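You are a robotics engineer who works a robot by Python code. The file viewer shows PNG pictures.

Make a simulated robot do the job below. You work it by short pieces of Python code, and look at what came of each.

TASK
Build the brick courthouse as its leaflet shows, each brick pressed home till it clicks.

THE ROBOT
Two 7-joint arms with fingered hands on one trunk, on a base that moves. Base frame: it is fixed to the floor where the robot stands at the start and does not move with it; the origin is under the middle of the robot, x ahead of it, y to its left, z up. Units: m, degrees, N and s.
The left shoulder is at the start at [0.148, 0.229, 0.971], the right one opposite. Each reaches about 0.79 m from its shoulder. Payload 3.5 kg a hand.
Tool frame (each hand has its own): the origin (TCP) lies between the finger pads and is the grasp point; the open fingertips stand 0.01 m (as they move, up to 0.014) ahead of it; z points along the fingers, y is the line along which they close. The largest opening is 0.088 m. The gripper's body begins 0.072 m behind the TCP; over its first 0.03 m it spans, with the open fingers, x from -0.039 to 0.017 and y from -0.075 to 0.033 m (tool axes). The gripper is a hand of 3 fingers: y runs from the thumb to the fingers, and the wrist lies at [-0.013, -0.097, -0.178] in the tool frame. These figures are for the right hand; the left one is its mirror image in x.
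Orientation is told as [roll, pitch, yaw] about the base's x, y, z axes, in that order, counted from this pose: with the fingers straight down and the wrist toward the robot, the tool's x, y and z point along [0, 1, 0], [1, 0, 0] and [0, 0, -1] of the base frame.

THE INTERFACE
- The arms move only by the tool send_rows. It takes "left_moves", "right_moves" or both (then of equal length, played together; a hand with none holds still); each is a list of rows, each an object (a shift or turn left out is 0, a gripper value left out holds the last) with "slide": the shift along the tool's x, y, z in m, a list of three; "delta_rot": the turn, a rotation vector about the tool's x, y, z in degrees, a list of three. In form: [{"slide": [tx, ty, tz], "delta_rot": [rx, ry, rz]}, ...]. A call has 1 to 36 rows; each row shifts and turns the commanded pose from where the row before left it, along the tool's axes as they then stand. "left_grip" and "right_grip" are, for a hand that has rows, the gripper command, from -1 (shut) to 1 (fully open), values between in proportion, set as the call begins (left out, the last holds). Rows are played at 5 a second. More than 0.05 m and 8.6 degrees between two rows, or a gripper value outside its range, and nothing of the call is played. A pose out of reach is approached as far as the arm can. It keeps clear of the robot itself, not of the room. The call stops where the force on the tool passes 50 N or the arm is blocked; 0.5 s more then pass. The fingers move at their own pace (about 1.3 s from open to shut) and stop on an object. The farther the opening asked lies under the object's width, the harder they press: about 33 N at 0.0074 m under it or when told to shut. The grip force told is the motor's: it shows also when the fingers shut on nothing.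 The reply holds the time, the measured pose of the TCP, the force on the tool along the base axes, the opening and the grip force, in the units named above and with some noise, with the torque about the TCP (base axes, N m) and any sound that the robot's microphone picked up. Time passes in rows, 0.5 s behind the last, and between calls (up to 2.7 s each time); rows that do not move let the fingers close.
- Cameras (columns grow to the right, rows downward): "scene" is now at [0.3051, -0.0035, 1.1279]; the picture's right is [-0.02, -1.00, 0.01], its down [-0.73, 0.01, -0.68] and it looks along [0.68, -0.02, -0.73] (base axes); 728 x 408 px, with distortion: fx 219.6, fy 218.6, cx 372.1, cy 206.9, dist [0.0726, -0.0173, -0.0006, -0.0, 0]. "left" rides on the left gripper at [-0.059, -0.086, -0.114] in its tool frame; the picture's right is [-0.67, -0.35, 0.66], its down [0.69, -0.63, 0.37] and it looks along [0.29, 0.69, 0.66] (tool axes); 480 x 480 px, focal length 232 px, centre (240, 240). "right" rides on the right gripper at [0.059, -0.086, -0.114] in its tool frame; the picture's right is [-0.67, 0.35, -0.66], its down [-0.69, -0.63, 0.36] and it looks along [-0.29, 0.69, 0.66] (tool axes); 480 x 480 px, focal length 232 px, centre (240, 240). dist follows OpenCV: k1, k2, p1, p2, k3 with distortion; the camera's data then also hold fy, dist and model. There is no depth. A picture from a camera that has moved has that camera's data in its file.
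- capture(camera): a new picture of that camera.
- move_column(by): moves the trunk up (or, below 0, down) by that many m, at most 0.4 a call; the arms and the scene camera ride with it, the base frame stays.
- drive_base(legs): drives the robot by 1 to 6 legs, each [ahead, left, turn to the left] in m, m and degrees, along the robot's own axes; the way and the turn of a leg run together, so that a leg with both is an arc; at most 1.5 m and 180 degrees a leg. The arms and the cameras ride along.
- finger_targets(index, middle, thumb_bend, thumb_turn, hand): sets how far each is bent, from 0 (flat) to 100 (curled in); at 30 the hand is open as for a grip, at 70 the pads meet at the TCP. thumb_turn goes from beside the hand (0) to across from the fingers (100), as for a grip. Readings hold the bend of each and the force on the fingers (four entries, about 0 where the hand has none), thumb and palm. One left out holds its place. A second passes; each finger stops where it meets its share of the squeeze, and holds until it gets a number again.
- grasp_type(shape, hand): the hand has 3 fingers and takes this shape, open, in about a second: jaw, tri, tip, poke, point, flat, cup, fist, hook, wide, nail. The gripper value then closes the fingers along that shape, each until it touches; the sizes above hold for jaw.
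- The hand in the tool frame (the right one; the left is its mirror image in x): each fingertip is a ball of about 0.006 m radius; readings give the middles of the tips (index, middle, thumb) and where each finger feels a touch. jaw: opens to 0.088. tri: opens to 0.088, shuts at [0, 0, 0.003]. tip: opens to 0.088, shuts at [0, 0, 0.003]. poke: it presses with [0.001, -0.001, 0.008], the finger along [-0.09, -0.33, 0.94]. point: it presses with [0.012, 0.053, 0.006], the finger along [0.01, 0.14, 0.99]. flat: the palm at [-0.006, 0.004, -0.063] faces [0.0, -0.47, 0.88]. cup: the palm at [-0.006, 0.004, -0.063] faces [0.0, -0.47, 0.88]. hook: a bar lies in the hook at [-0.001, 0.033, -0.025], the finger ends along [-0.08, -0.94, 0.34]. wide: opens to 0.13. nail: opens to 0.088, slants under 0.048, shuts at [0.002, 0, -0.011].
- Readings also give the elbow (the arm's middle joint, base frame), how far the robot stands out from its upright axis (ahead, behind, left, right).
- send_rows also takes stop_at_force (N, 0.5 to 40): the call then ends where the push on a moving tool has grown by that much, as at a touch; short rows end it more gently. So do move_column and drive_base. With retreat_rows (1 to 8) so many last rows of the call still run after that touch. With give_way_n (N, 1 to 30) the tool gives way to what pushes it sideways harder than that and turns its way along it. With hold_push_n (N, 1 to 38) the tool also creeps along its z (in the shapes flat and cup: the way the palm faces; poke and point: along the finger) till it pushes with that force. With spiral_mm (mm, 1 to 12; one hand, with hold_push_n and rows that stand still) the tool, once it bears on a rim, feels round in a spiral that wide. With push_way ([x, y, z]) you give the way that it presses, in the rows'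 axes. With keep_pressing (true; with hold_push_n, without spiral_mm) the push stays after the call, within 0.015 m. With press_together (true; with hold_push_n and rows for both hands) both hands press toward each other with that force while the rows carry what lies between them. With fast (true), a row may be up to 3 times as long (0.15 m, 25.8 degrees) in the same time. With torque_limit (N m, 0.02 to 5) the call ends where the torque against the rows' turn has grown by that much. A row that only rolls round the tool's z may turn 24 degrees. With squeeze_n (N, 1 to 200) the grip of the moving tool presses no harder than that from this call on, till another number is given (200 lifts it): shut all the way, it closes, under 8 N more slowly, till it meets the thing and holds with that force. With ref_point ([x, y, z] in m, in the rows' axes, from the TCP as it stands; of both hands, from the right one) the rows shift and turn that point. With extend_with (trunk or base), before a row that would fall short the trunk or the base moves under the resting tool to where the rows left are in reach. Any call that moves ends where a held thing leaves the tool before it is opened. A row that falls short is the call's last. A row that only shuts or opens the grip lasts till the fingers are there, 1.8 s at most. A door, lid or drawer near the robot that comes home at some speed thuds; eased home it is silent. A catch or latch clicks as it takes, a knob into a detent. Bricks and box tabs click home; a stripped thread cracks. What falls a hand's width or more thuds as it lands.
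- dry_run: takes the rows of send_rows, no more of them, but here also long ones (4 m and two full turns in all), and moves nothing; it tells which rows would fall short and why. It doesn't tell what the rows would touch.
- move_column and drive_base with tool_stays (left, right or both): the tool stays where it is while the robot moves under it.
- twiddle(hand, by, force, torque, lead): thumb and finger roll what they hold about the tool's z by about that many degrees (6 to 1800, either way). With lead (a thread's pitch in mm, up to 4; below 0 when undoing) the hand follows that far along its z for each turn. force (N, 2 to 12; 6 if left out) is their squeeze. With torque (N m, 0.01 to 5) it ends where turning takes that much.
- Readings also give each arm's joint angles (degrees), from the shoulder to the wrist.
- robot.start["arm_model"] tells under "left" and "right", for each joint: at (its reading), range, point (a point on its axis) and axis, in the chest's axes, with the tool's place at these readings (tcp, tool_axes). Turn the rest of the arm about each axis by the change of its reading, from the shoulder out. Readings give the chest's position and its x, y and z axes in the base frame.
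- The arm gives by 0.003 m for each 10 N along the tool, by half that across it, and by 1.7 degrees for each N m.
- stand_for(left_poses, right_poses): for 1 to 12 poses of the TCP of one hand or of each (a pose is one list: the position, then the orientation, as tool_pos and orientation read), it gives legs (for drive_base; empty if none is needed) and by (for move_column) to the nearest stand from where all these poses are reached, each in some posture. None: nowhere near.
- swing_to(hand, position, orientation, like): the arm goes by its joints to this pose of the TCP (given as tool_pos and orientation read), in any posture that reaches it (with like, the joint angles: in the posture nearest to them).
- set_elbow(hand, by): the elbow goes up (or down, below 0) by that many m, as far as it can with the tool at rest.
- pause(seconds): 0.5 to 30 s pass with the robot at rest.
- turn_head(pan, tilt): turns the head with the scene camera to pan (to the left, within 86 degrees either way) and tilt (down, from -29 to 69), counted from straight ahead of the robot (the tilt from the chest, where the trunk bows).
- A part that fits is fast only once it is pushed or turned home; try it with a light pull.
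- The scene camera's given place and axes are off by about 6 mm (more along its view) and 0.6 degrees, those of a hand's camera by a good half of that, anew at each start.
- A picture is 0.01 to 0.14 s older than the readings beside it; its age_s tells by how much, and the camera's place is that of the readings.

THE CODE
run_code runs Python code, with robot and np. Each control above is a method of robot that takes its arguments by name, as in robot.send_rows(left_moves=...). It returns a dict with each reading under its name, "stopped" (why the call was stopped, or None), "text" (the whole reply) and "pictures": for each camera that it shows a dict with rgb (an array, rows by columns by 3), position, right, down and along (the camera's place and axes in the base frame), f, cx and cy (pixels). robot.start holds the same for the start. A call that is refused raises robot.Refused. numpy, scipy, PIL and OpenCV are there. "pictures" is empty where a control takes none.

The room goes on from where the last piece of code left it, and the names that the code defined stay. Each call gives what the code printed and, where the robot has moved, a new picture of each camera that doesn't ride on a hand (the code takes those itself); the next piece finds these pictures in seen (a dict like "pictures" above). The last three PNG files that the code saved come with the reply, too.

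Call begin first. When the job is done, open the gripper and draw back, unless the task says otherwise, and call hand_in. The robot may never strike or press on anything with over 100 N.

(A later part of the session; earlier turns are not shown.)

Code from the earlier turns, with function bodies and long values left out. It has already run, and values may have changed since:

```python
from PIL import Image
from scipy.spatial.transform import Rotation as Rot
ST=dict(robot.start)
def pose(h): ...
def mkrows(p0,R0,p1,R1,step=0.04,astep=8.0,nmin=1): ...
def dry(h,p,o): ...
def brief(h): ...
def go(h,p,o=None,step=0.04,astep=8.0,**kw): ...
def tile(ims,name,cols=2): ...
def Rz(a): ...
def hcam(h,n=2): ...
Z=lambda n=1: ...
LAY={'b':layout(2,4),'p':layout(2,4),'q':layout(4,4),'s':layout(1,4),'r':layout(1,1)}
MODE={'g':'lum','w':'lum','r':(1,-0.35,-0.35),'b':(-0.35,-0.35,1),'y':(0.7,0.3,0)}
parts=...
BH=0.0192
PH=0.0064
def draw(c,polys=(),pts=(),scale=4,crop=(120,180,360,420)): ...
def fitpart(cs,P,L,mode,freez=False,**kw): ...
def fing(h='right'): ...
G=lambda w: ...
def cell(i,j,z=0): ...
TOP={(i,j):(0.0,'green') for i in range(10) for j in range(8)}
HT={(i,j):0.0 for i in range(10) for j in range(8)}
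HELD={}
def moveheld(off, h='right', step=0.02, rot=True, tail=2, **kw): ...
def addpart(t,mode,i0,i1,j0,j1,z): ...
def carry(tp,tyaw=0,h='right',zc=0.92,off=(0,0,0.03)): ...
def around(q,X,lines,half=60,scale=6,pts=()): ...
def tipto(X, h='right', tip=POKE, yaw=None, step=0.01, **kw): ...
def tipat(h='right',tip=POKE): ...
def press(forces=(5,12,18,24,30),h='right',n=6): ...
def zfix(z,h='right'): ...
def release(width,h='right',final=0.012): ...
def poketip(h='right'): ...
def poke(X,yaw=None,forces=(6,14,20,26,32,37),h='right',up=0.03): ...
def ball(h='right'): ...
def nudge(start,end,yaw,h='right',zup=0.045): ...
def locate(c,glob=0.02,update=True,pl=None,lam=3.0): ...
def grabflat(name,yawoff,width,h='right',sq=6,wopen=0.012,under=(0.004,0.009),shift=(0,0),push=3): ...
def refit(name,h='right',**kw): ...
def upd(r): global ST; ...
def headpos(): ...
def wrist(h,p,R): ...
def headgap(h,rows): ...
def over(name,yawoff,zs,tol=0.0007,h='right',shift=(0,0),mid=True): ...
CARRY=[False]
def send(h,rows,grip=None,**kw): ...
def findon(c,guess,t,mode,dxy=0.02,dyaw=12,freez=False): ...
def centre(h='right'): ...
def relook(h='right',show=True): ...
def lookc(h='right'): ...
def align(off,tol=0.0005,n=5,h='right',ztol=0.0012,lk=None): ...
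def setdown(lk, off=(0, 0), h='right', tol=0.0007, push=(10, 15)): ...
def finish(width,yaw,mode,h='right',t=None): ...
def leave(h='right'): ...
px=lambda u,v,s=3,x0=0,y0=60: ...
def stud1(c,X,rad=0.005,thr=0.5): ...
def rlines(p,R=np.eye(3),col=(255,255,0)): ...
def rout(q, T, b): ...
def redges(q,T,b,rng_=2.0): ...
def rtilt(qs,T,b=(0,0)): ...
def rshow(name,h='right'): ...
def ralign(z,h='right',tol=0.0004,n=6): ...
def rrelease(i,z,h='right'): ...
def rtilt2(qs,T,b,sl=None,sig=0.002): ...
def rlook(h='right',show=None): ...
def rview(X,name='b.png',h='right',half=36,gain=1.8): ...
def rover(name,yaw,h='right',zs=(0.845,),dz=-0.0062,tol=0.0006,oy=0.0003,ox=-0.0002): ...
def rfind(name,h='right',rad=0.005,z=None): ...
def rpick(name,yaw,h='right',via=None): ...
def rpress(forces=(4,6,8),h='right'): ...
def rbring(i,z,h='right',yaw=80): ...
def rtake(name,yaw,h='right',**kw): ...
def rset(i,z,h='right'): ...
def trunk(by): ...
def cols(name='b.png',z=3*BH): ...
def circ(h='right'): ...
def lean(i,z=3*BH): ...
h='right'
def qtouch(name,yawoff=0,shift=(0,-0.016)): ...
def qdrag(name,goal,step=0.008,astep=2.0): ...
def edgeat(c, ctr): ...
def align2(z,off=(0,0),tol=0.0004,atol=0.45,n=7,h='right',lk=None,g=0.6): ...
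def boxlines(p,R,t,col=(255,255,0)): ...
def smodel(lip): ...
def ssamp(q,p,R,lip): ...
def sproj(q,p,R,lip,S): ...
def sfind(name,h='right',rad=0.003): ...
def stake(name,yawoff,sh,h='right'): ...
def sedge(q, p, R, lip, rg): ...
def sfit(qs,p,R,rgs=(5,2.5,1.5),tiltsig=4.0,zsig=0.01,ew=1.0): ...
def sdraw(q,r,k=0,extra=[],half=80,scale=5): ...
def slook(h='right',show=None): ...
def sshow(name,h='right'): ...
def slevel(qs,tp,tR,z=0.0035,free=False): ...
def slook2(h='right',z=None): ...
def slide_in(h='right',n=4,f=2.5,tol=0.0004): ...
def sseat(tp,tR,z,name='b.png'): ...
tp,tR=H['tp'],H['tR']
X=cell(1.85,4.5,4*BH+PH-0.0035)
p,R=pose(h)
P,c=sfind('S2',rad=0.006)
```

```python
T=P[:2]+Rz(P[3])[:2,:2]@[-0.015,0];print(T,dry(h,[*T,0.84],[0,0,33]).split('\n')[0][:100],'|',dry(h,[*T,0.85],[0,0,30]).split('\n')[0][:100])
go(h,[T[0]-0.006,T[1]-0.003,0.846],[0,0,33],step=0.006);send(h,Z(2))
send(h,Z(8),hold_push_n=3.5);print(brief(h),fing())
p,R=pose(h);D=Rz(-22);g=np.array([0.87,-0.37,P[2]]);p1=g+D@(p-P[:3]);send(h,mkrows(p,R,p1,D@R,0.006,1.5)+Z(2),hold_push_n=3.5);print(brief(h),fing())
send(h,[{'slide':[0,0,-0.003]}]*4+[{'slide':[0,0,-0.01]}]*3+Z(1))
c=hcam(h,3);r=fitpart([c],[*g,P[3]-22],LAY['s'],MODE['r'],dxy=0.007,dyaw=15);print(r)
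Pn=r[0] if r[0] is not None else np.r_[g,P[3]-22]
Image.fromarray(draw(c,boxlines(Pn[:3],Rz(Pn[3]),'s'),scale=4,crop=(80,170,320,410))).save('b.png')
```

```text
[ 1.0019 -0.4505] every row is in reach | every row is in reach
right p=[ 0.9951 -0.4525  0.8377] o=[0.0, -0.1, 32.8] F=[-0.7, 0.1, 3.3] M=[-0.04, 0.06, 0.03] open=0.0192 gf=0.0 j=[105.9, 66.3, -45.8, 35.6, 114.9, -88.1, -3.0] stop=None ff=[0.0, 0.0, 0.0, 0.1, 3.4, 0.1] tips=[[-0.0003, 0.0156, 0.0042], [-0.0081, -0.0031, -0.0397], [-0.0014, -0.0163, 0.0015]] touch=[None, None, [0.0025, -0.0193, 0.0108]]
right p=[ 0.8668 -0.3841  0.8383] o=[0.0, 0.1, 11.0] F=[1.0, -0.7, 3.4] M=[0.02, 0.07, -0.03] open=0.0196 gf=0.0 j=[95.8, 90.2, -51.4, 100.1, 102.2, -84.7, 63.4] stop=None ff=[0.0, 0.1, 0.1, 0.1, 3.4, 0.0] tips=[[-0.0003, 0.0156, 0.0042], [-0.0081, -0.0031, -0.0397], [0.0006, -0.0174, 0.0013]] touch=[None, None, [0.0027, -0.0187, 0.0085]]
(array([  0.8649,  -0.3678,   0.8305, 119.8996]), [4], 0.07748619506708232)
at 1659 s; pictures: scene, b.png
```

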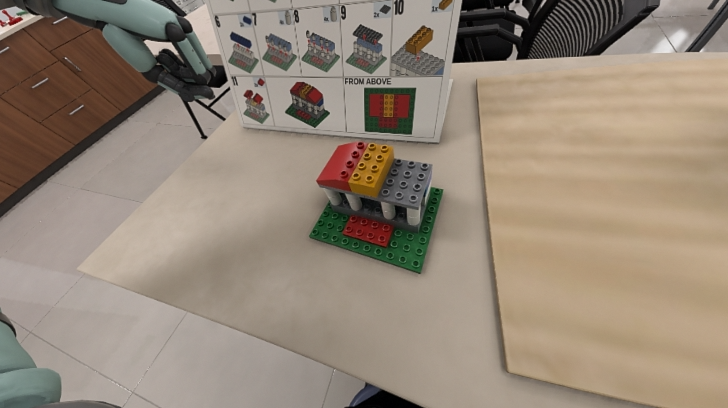

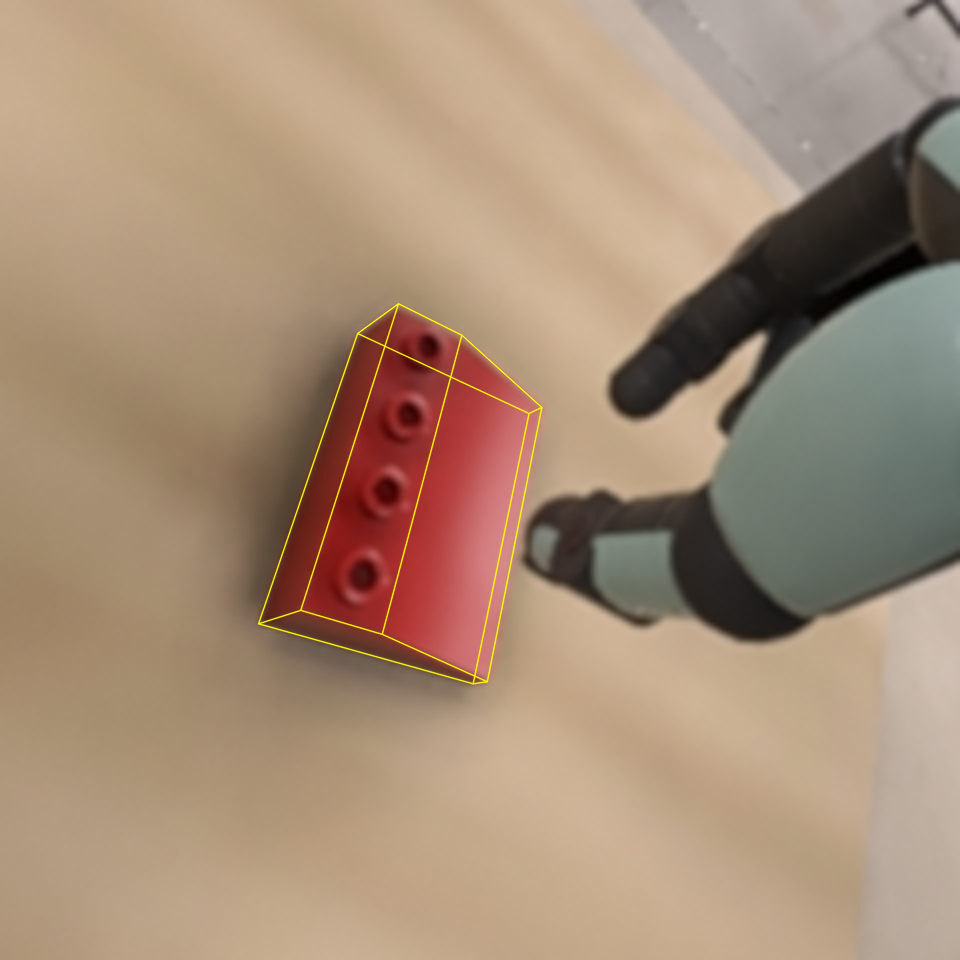

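```python
parts['S2']=('s','r',list(Pn))
go(h,[0.865,-0.375,0.90],[0,0,29.9]);trunk(0.11)
upd(robot.grasp_type(shape='jaw',hand=h))
T=Pn[:2]+Rz(Pn[3])[:2,:2]@[-0.007,0]
go(h,[*T,0.862],[0,0,29.9],step=0.02,grip=G(0.078));send(h,Z(2));P,c=sfind('S2',rad=0.004)
ok=stake('S2',-90,-0.0065)
```

```text
trunk None [0.1996, -0.1801, 1.0487] [0.8649, -0.3743, 0.8992] [0.5697, 0.2406, 0.9396]
S2 [  0.8646  -0.367    0.8305 119.8525] 4 [ 0.8691 -0.3719  0.8617]
S2 [  0.8657  -0.3666   0.8305 120.2757] 4 [ 0.8676 -0.3723  0.8465]
S2 [  0.8646  -0.3668   0.8305 119.8363] 4 [ 0.8691 -0.3735  0.8207]
S2 [  0.8658  -0.3673   0.8305 119.5816] 4 [ 0.8687 -0.3728  0.8231]
before closing [0.2605 6.3176 7.3447] [ 0.09  0.5  89.38]
right p=[ 0.8687 -0.3727  0.8234] o=[0.5, -0.2, 30.2] F=[0.3, 0.0, 1.0] M=[0.01, 0.01, 0.01] open=0.0652 gf=9.2 j=[71.5, 70.6, -53.9, 80.3, 95.7, -59.0, 24.7] stop=None ff=[5.0, 3.3, 0.0, 0.0, 7.6, 0.0] tips=[[0.0046, 0.0388, 0.0051], [-0.0087, 0.0358, 0.0031], [-0.0003, -0.035, 0.0029]] touch=[[0.0049, 0.0325, -0.0025], [-0.0089, 0.0319, 0.0034], [0.0006, -0.0316, 0.0027]]
ff=[4.3, 3.2, 0.0, 0.0, 7.4, 0.0] tips=[[0.0053, 0.0385, 0.005], [-0.0087, 0.0358, 0.0031], [-0.0003, -0.035, 0.0029]] touch=[[0.005, 0.0326, -0.0029], [-0.0086, 0.0318, 0.0027], [-0.0004, -0.0318, 0.0038]]
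[(1, array([ 0.5, -0.8,  0. ])), (2, array([ 0.5, -1. ,  0. ])), (3, array([ 0.6, -1.1,  0. ]))]
at 1676 s; pictures: scene, b.png
```

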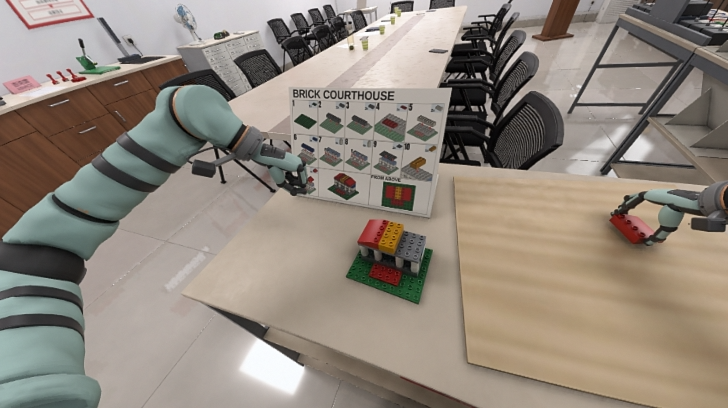

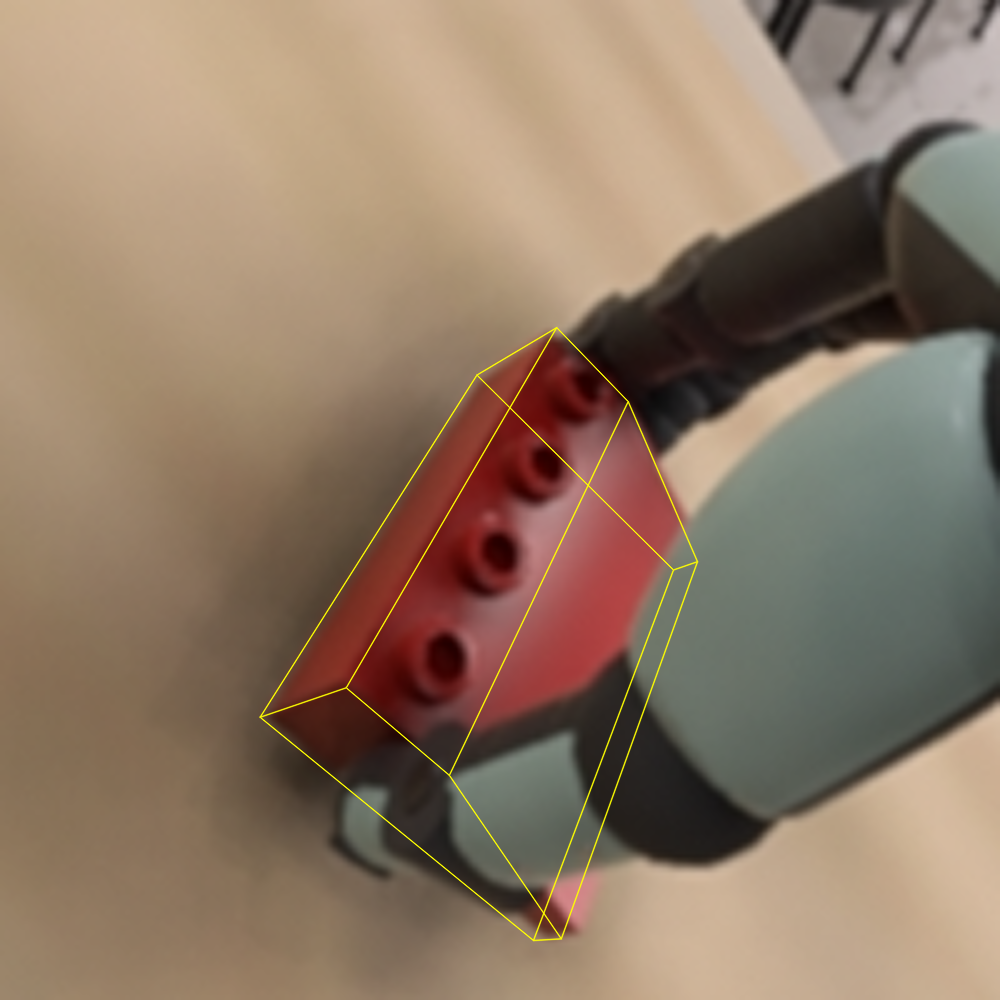

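```python
print(h, pose('left'), pose('right'))
```

```text
right (array([0.5694, 0.2392, 0.941 ]), array([[ 0.7672,  0.6414,  0.0004],
       [ 0.6414, -0.7672,  0.0049],
       [ 0.0035, -0.0035, -1.    ]])) (array([ 0.8687, -0.3728,  0.8312]), array([[-0.503 ,  0.8643, -0.0029],
       [ 0.8642,  0.503 ,  0.0084],
       [ 0.0087,  0.0017, -1.    ]]))
at 1676 s; pictures: none, as the robot has not moved
```

```python
h='right';H=HELD[h];H['p']=np.array([0.0013,0.0068,0.0073]);CARRY[0]=True
send(h,[{'slide':[0,0,-0.02]}]*6+Z(1));print(brief(h))
c=hcam(h,2)
from PIL import Image
Image.fromarray(c['rgb']).resize((960,960)).save('a.png')
go('left',[0.60,0.195,0.91],[0,0,-68]);print(brief('left'))
print(dry(h,[0.70,-0.10,0.955],[0,0,20]))
```

```text
right p=[ 0.87   -0.3738  0.952 ] o=[0.5, -0.1, 30.2] F=[-0.3, -0.3, -0.3] M=[0.01, 0.02, 0.0] open=0.0652 gf=9.0 j=[84.7, 74.0, -52.3, 78.6, 107.9, -75.9, 28.4] stop=None
left p=[0.5995 0.1936 0.9102] o=[-0.4, 0.1, -67.6] F=[-0.3, -0.7, -0.8] M=[-0.01, -0.01, -0.04] open=0.0 gf=0.1 j=[57.8, 72.3, -22.5, 95.6, -102.1, 100.8, 101.8] stop=None
every row is in reach
right fingertips at the last pose, as now bent (base frame): [[0.733, -0.082, 0.95], [0.736, -0.095, 0.952], [0.665, -0.112, 0.952]]
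at 1679 s; pictures: scene, a.png
```

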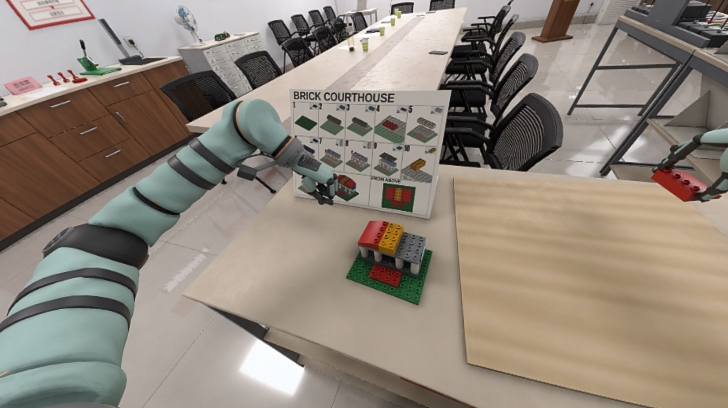

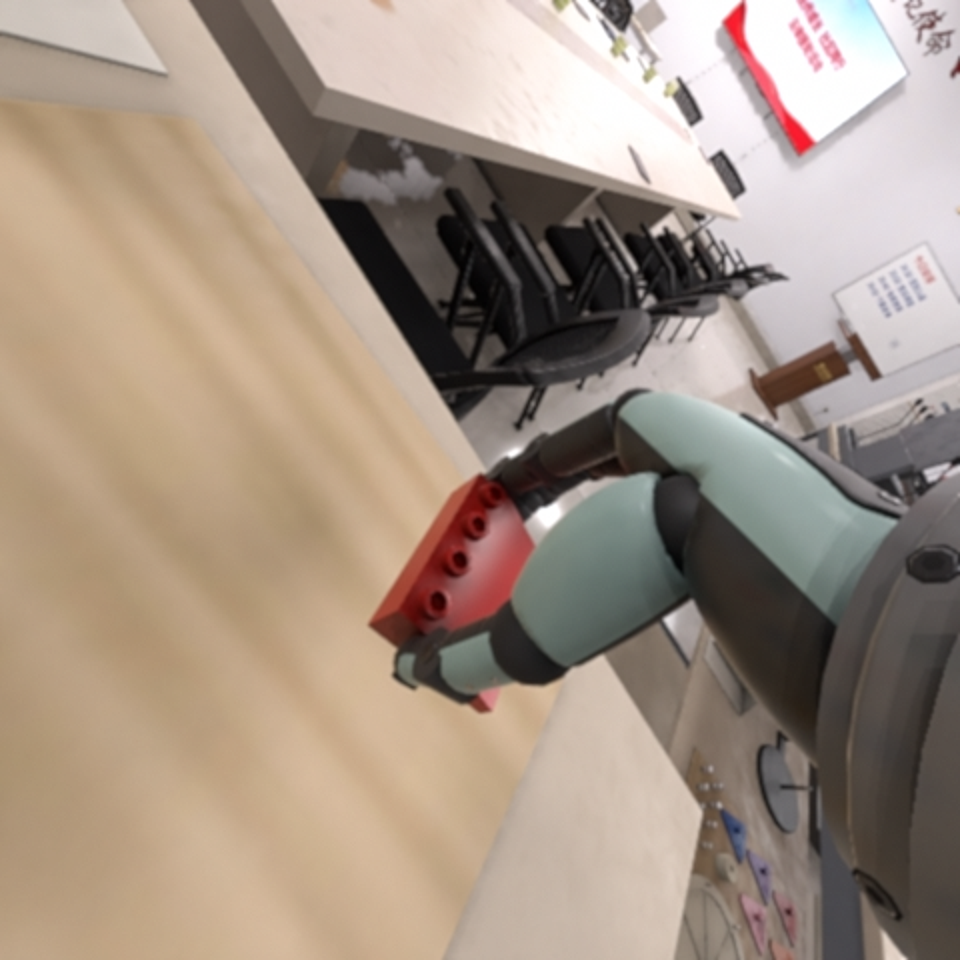

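```python
go(h,[0.70,-0.10,0.955],[0,0,20],step=0.035);print(brief(h))
tp=cell(6,4.5,4*BH+PH);tR=Rz(90)
if carry(tp,90,zc=0.955,off=(0,-0.004,0.032)):
    slook2()
    H=HELD[h]
    ims=[around(q,H['pp']+tR@[-0.015,0,-0.012],L,80,5) for L in(boxlines(H['pp'],H['Rp'],'s',(255,255,0))+boxlines(tp,tR,'s',(255,0,255)),[]) for q in H['qs']];tile(ims,'b.png')
```

```text
right p=[ 0.6982 -0.0984  0.9549] o=[-0.1, 0.2, 20.1] F=[0.4, 0.1, -0.4] M=[0.03, 0.03, 0.01] open=0.0663 gf=9.2 j=[106.9, 47.9, -69.9, 106.2, 95.9, -100.7, 106.6] stop=None
right p=[ 0.5958 -0.0065  0.9195] o=[0.7, 0.1, 8.3] F=[-0.1, -0.7, 0.0] M=[-0.02, -0.02, 0.01] open=0.067 gf=9.0 j=[120.0, 26.9, -82.8, 104.2, 103.2, -109.0, 144.0] stop=None
  studs: err mm [ 0.8  0.2 33.3] yaw,pitch [-0.26  0.44] n [3, 4] e 0.18
err mm [-0.2 -5.4 33.3] yaw -0.26 hand [2.1 6.9 6.9] [-0.1, -0.7, 0.0] [0.7, 0.1, 8.3]
at 1685 s; pictures: scene, b.png
```

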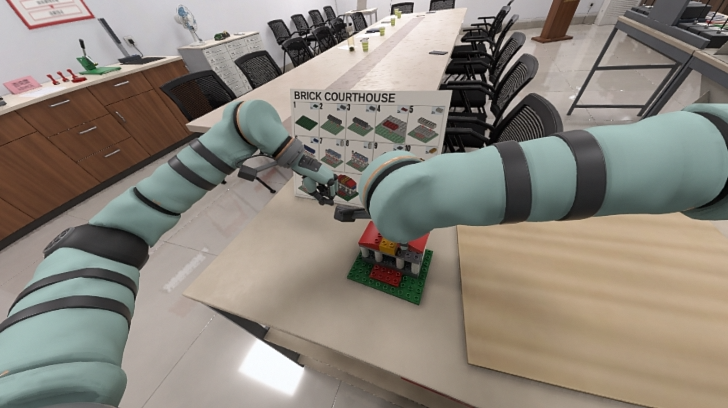

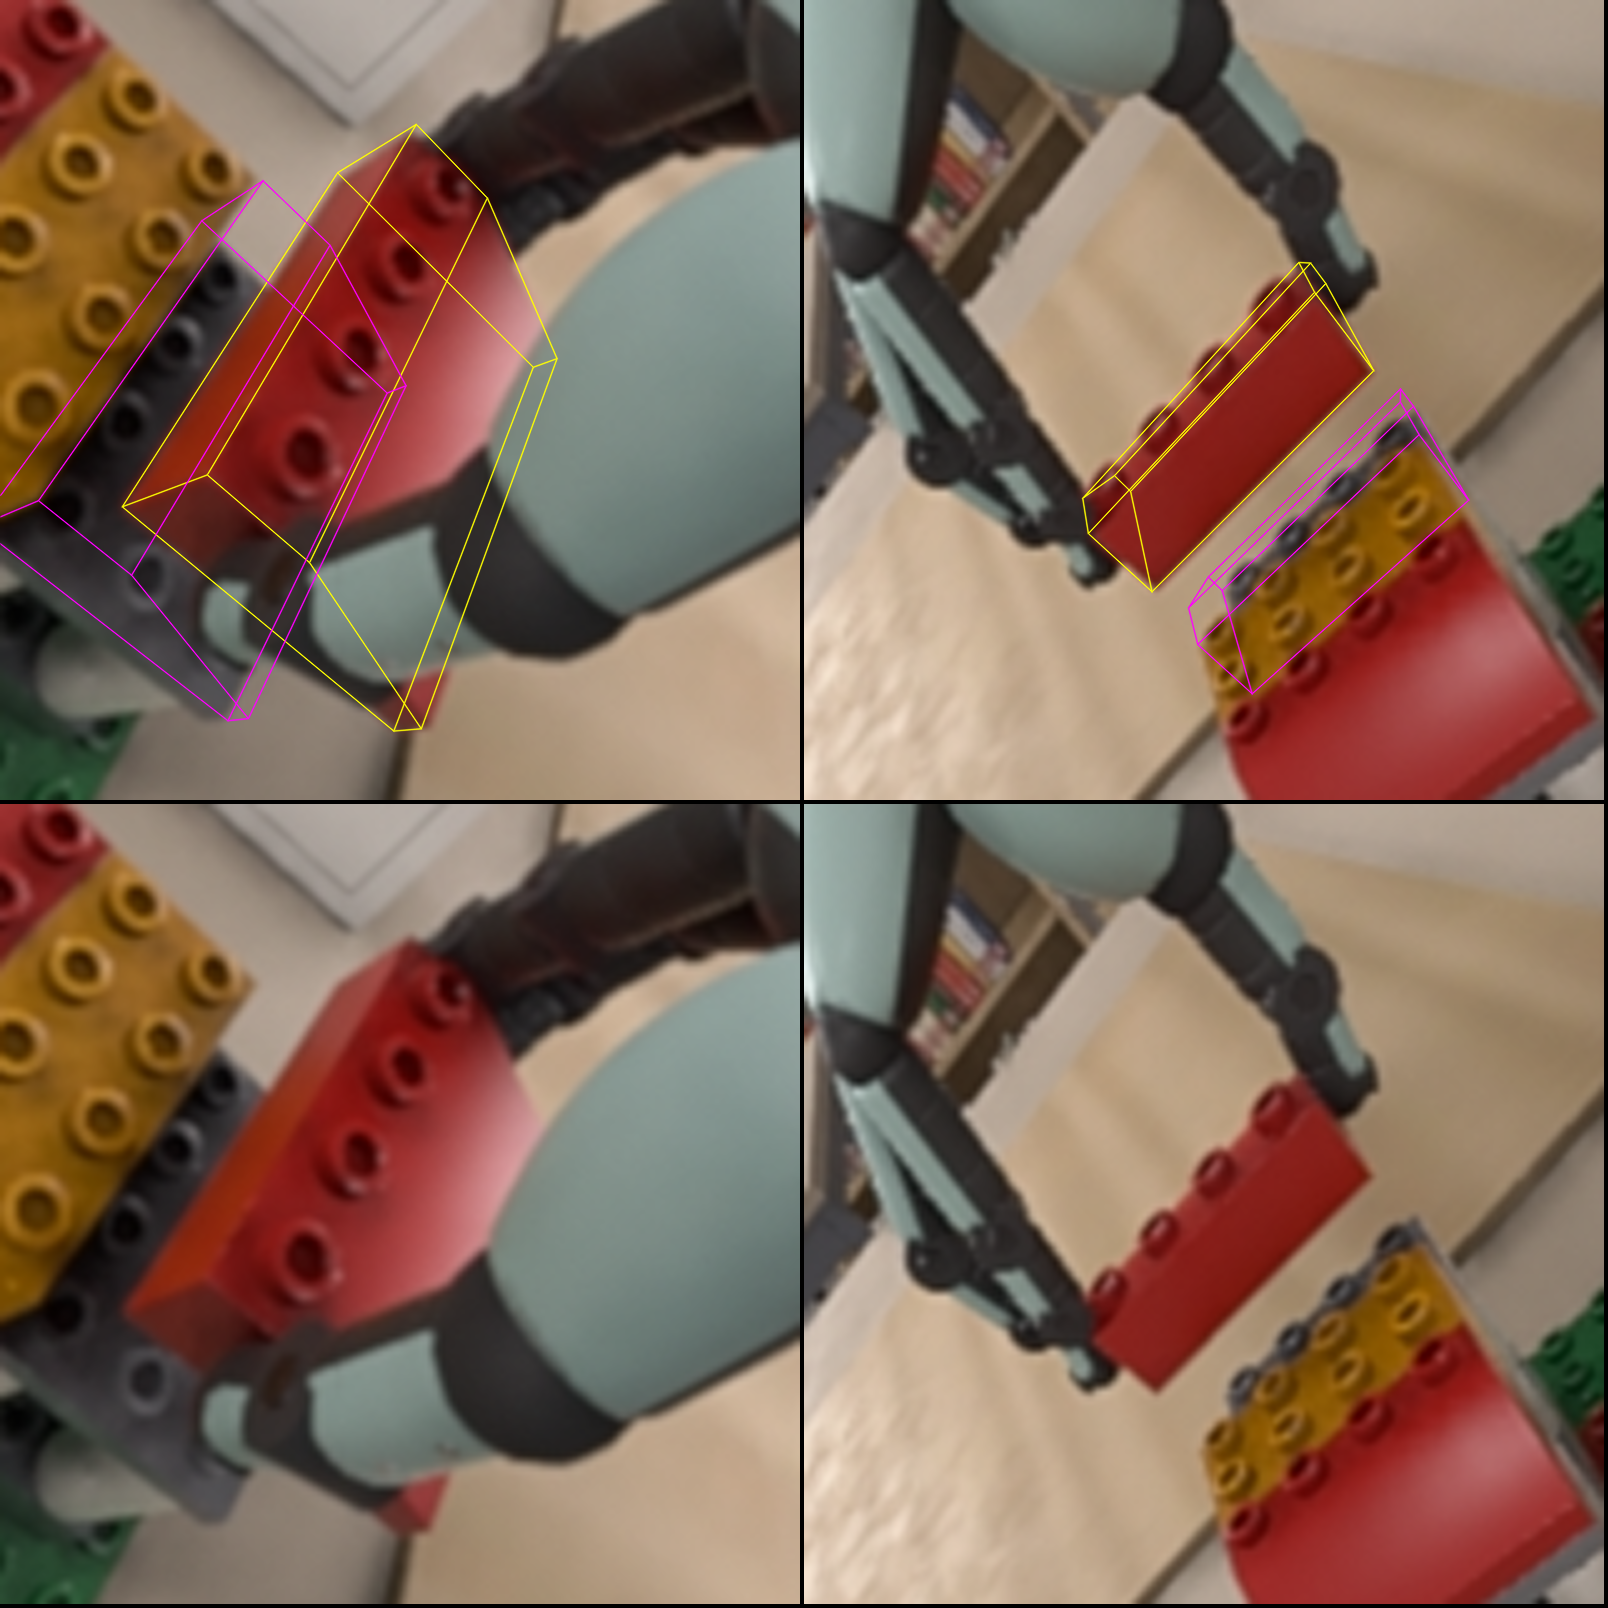

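```python
H=HELD[h];p0,R0_=H['c']['tp'],H['c']['R'];D=Rot.from_rotvec(H['pl'][1]@[1.0,0,0],degrees=True).as_matrix()
send(h,mkrows(p0,R0_,H['pb']+D@(p0-H['pb']),D@R0_,0.004)+Z(2));slook2()
moveheld([0,-0.0025,0.011],step=0.004,stop_at_force=4);print(brief(h));slook2()
def sview(name='b.png'):
    H=HELD[h]
    ims=[around(q,H['pp']+tR@[-0.015,0,-0.012],L,70,6) for L in(boxlines(H['pp'],H['Rp'],'s',(255,255,0))+boxlines(tp,tR,'s',(255,0,255)),[]) for q in H['qs']];tile(ims,name)
sview()
```

```text
studs: err mm [-0.1  0.1 33.3] yaw,pitch [-0.26  0.11] n [3, 3] e 0.12
err mm [ 0.2 -6.  33.3] yaw -0.26 hand [2.  7.1 7.1] [0.5, -0.7, 0.7] [1.7, -0.1, 8.2]
right p=[ 0.5959 -0.003   0.8958] o=[1.7, -0.1, 8.2] F=[-0.4, 0.8, -0.5] M=[0.0, -0.02, 0.01] open=0.067 gf=9.3 j=[117.4, 25.8, -84.1, 104.1, 99.0, -107.2, 144.9] stop=None
  studs: err mm [-0.1  0.1 10.5] yaw,pitch [-0.36  0.52] n [3, 3] e 0.21
err mm [ 0.7 -2.1 10.5] yaw -0.36 hand [2.  7.1 7.1] [-0.4, 0.8, -0.5] [1.7, -0.1, 8.2]
at 1687 s; pictures: scene, b.png
```

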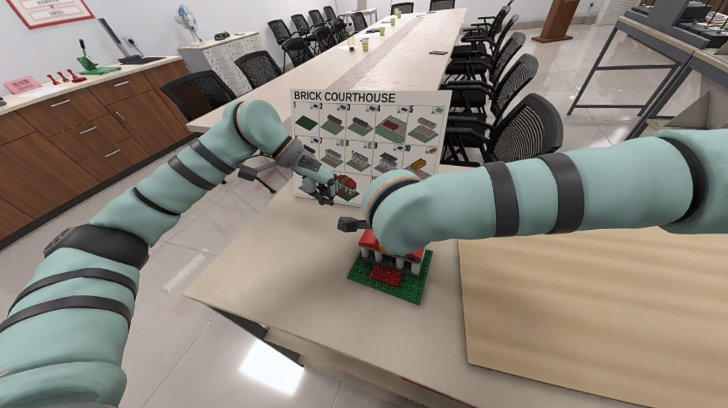

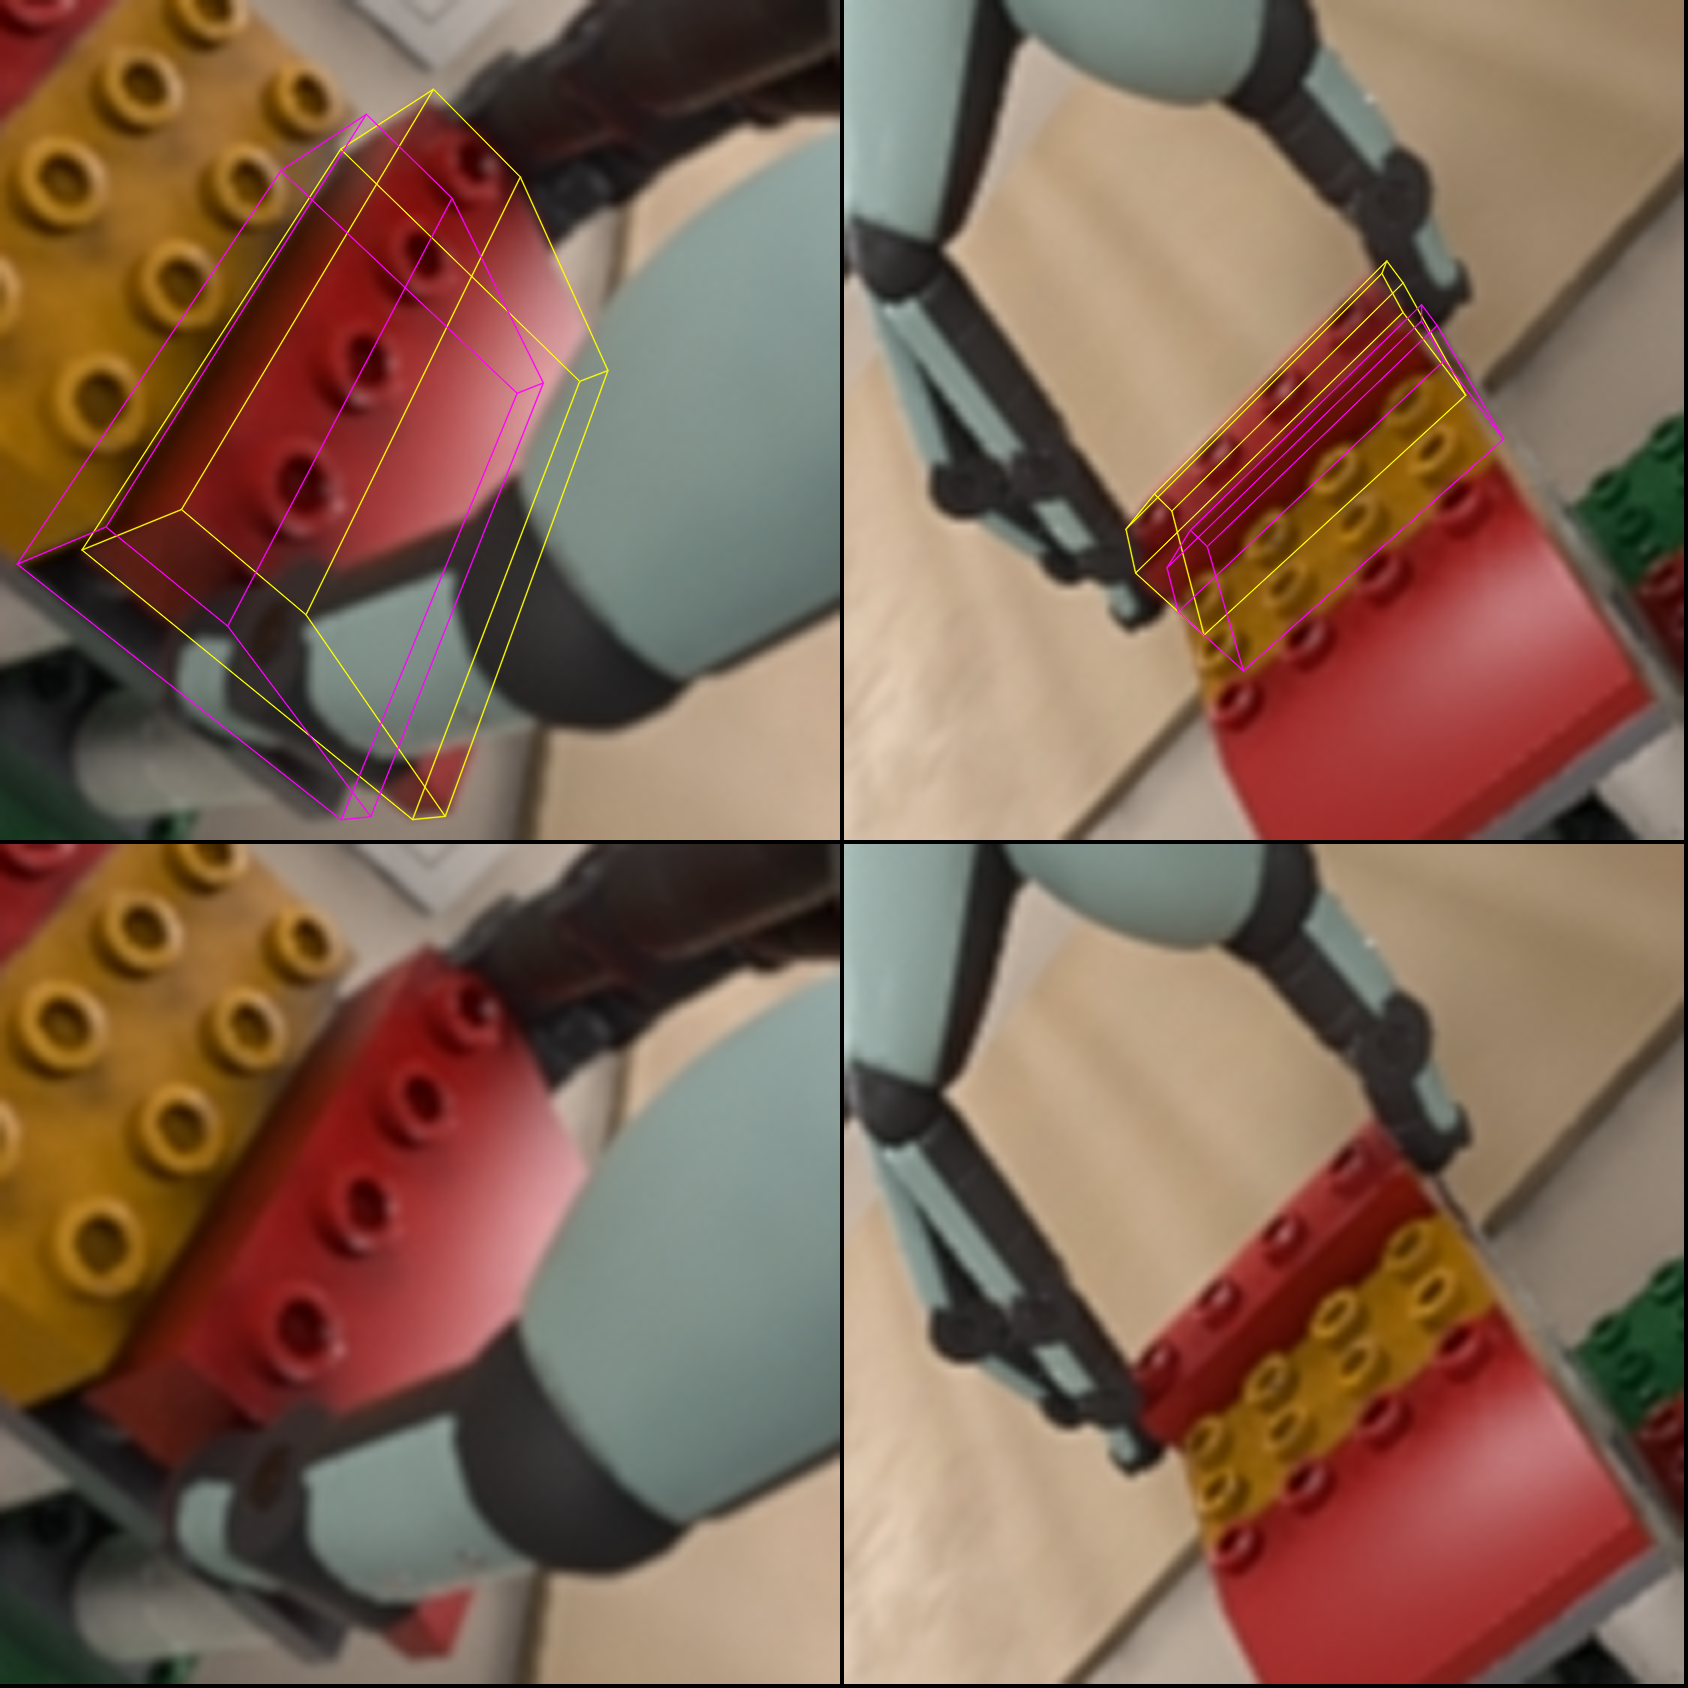

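```python
align2(0.0065,off=(0,-0.0005),lk=slook2,atol=0.5)
send(h,Z(6),hold_push_n=3.5);print(brief(h));slook2();sview()
```

```text
studs: err mm [-0.   0.  10.5] yaw,pitch [-0.35  0.52] n [3, 3] e 0.2
err mm [ 0.7 -2.1 10.5] yaw -0.35 hand [2.  7.1 7.1] [-0.4, 0.8, -0.5] [1.7, -0.1, 8.2]
  studs: err mm [ 0.2 -0.2  6.4] yaw,pitch [0.23 0.91] n [4, 3] e 0.19
err mm [-0.4 -0.8  6.4] yaw 0.23 hand [2.2 6.9 6.5] [-0.4, -0.9, 0.0] [1.6, -0.1, 8.7]
  studs: err mm [-0.3 -0.5  6.5] yaw,pitch [1.16 1.16] n [3, 3] e 0.33
err mm [-0.9 -1.2  6.5] yaw 1.16 hand [1.8 6.4 6.5] [0.1, 0.0, 1.1] [1.7, 0.0, 8.7]
  studs: err mm [0.1 0.2 6.6] yaw,pitch [-0.38  0.51] n [4, 3] e 0.2
err mm [0.5 0.2 6.6] yaw -0.38 hand [1.9 6.6 6.4] [-0.9, 0.9, -0.8] [1.9, -0.3, 7.7]
  studs: err mm [0.1 0.6 6. ] yaw,pitch [-0.36  0.74] n [3, 4] e 0.22
err mm [ 0.2 -0.2  6. ] yaw -0.36 hand [2.  7.2 6.4] [0.1, -1.1, -0.2] [1.6, -0.2, 8.1]
right p=[ 0.5961 -0.0003  0.8884] o=[1.7, -0.5, 8.2] F=[-0.8, 0.5, 2.8] M=[0.0, -0.06, 0.05] open=0.0661 gf=9.0 j=[116.8, 25.0, -84.8, 103.9, 97.7, -106.9, 145.4] stop=None
  studs: err mm [-0.2 -0.   3.6] yaw,pitch [0.02 0.25] n [3, 3] e 0.26
err mm [-0.   0.1  3.6] yaw 0.02 hand [1.8 7.2 7.3] [-0.8, 0.5, 2.8] [1.7, -0.5, 8.2]
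at 1692 s; pictures: scene, b.png
```

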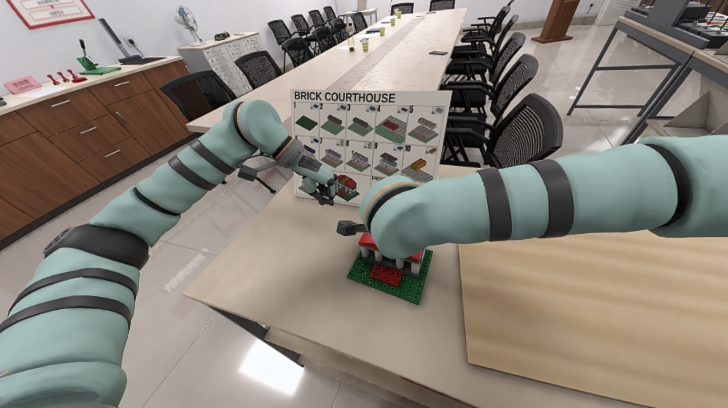

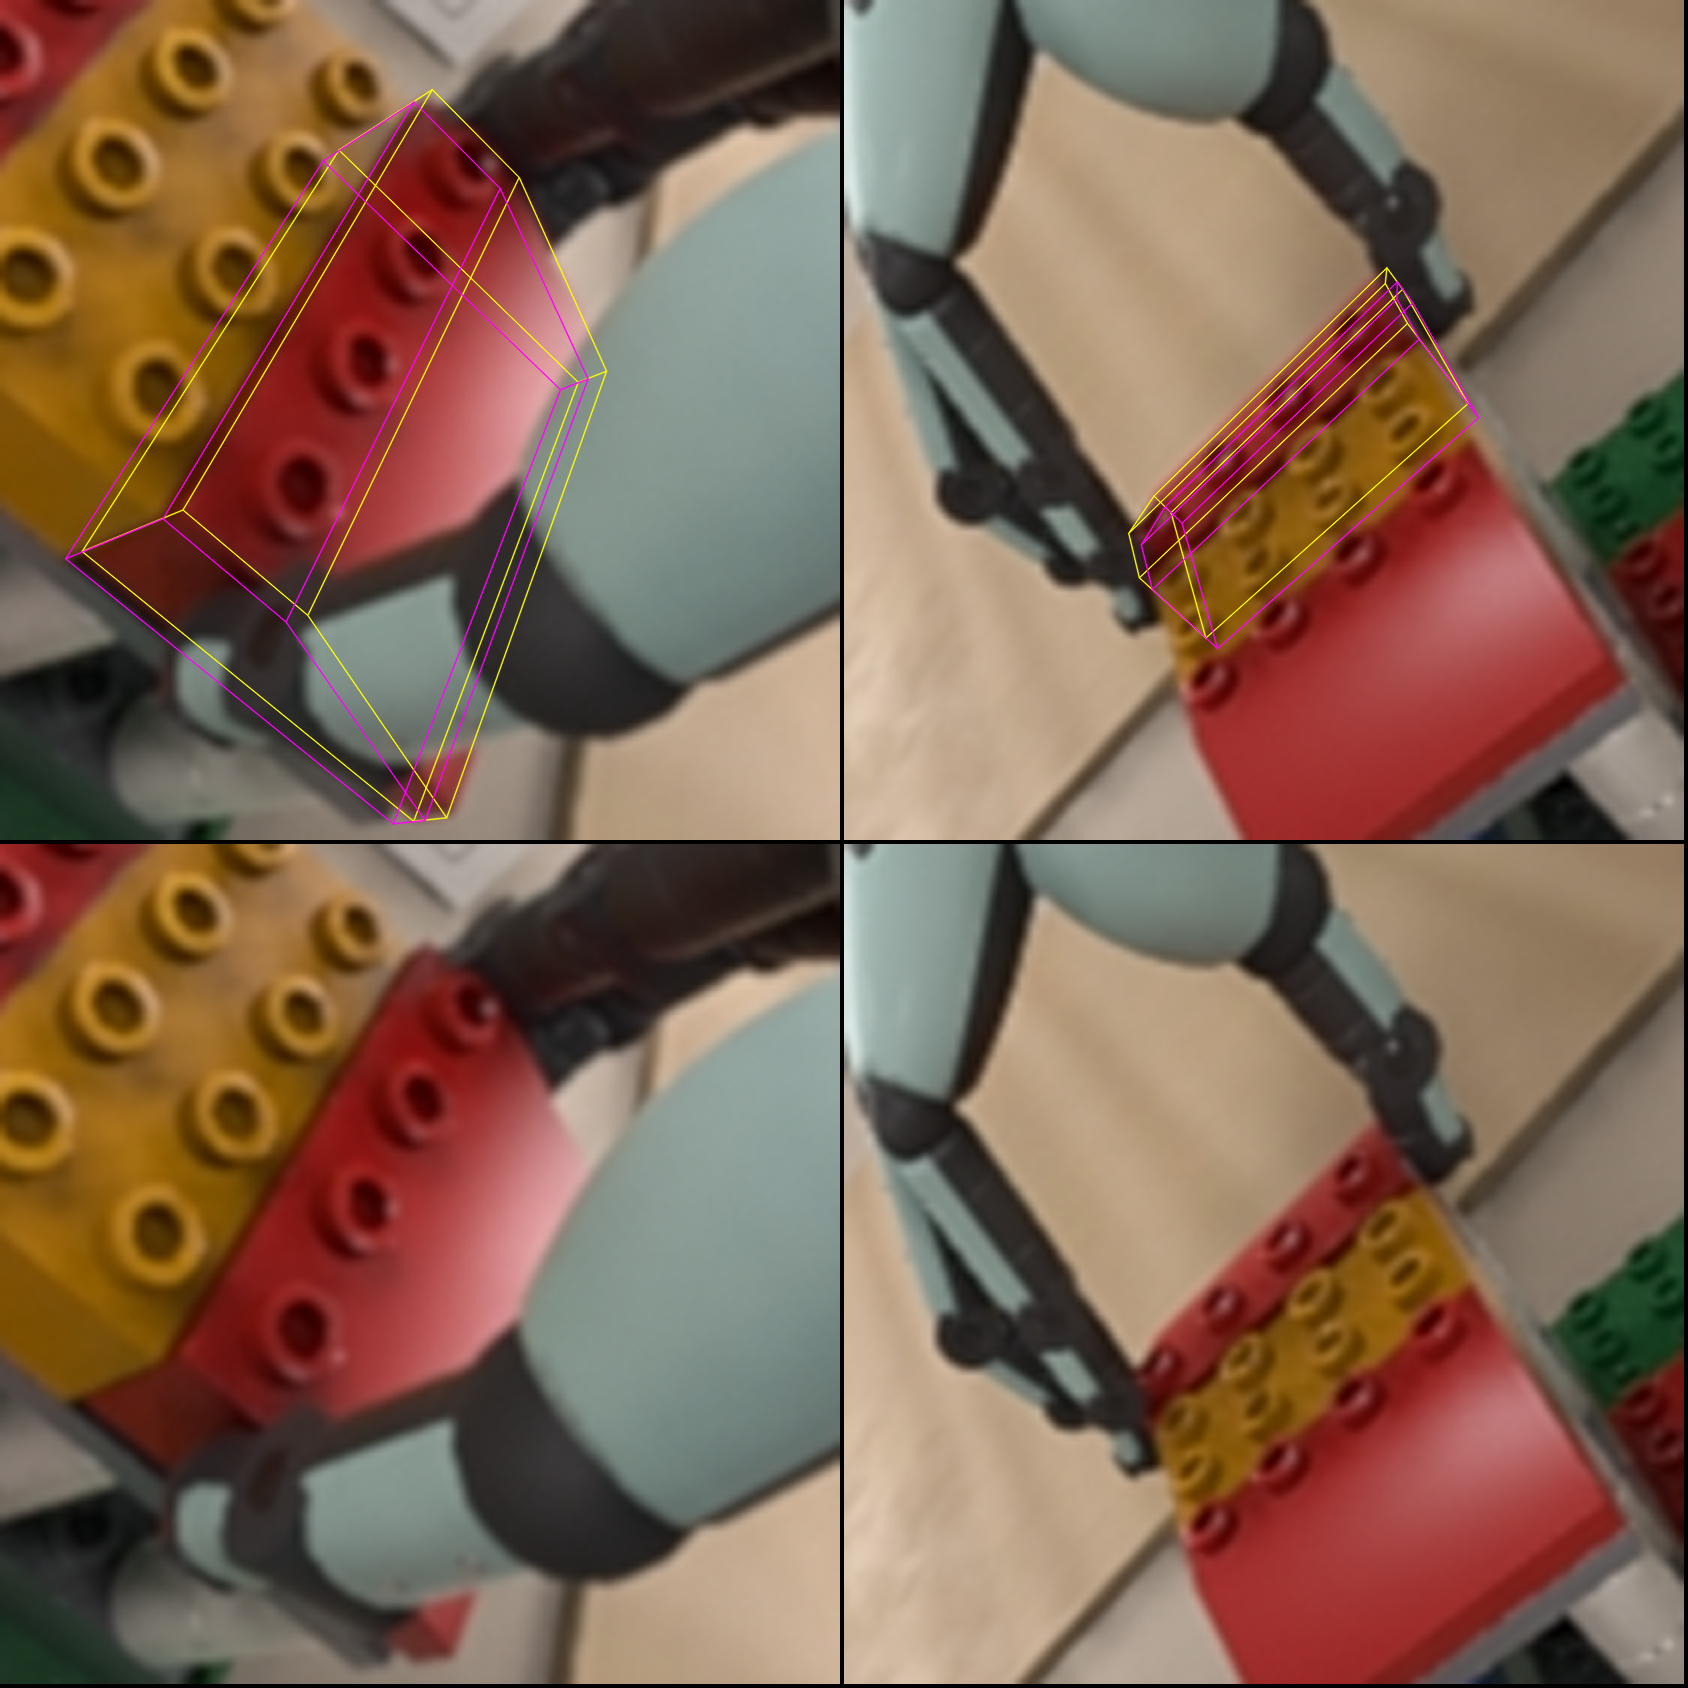

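```python
send(h,Z(6),hold_push_n=7);print(brief(h));slook2()
send(h,Z(5),hold_push_n=2.5);print(brief(h));e,a=slook2()
if np.abs(e[:2]).max()<0.001 and e[2]<0.0042:
    CARRY[0]=False
    for w in (0.0575,0.061,0.0645,0.068,0.078):
        send(h,Z(3),grip=G(w));print(w,ST['right_opening'],ST['right_grip_force'],ST['right_ft_force'])
    send(h,[{'slide':[0,0,-0.007]}]*6+Z(1));print(brief(h))
    x,qs=sseat(tp,tR,0.003)
```

```text
right p=[ 0.5962 -0.0016  0.8884] o=[1.7, -0.5, 8.1] F=[-0.8, 0.5, 6.2] M=[0.02, -0.06, 0.05] open=0.0663 gf=9.0 j=[116.7, 24.9, -84.9, 103.8, 97.5, -106.8, 145.4] stop=None
  studs: err mm [-0.2 -0.2  3.2] yaw,pitch [0.08 0.17] n [4, 3] e 0.16
err mm [ 0.1 -0.1  3.2] yaw 0.08 hand [1.7 7.  7.7] [-0.8, 0.5, 6.2] [1.7, -0.5, 8.1]
right p=[ 0.5963 -0.0016  0.8889] o=[1.7, -0.4, 8.2] F=[-1.3, 0.5, 3.7] M=[-0.01, -0.01, 0.03] open=0.0663 gf=9.0 j=[116.8, 25.0, -84.8, 103.8, 97.8, -106.8, 145.4] stop=None
  studs: err mm [-0.   0.1  3.1] yaw,pitch [0.29 0.16] n [4, 4] e 0.13
err mm [0.1 0.1 3.1] yaw 0.29 hand [1.6 7.1 7.1] [-1.3, 0.5, 3.7] [1.7, -0.4, 8.2]
0.0575 0.0663 9.0 [-0.7, 1.0, 2.4]
0.061 0.0663 9.1 [-0.3, 0.7, 3.4]
0.0645 0.0663 7.6 [-2.1, 0.7, 2.0]
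0.068 0.0682 0.0 [0.9, 0.5, 0.5]
0.078 0.0777 0.0 [0.1, -0.1, 0.2]
right p=[ 0.5964 -0.0025  0.9313] o=[1.6, -0.4, 8.1] F=[0.7, 0.0, 0.9] M=[0.01, 0.0, 0.01] open=0.0778 gf=0.1 j=[121.4, 27.1, -82.5, 103.6, 103.9, -108.2, 143.7] stop=None
  studs: err mm [ 0.2 -0.1  3.1] yaw,pitch [ 0.37 -0.55] n [4, 4] e 0.19
  plate [0.578  0.0272 0.812 ] 7.24
at 1701 s; pictures: scene, b.png
```

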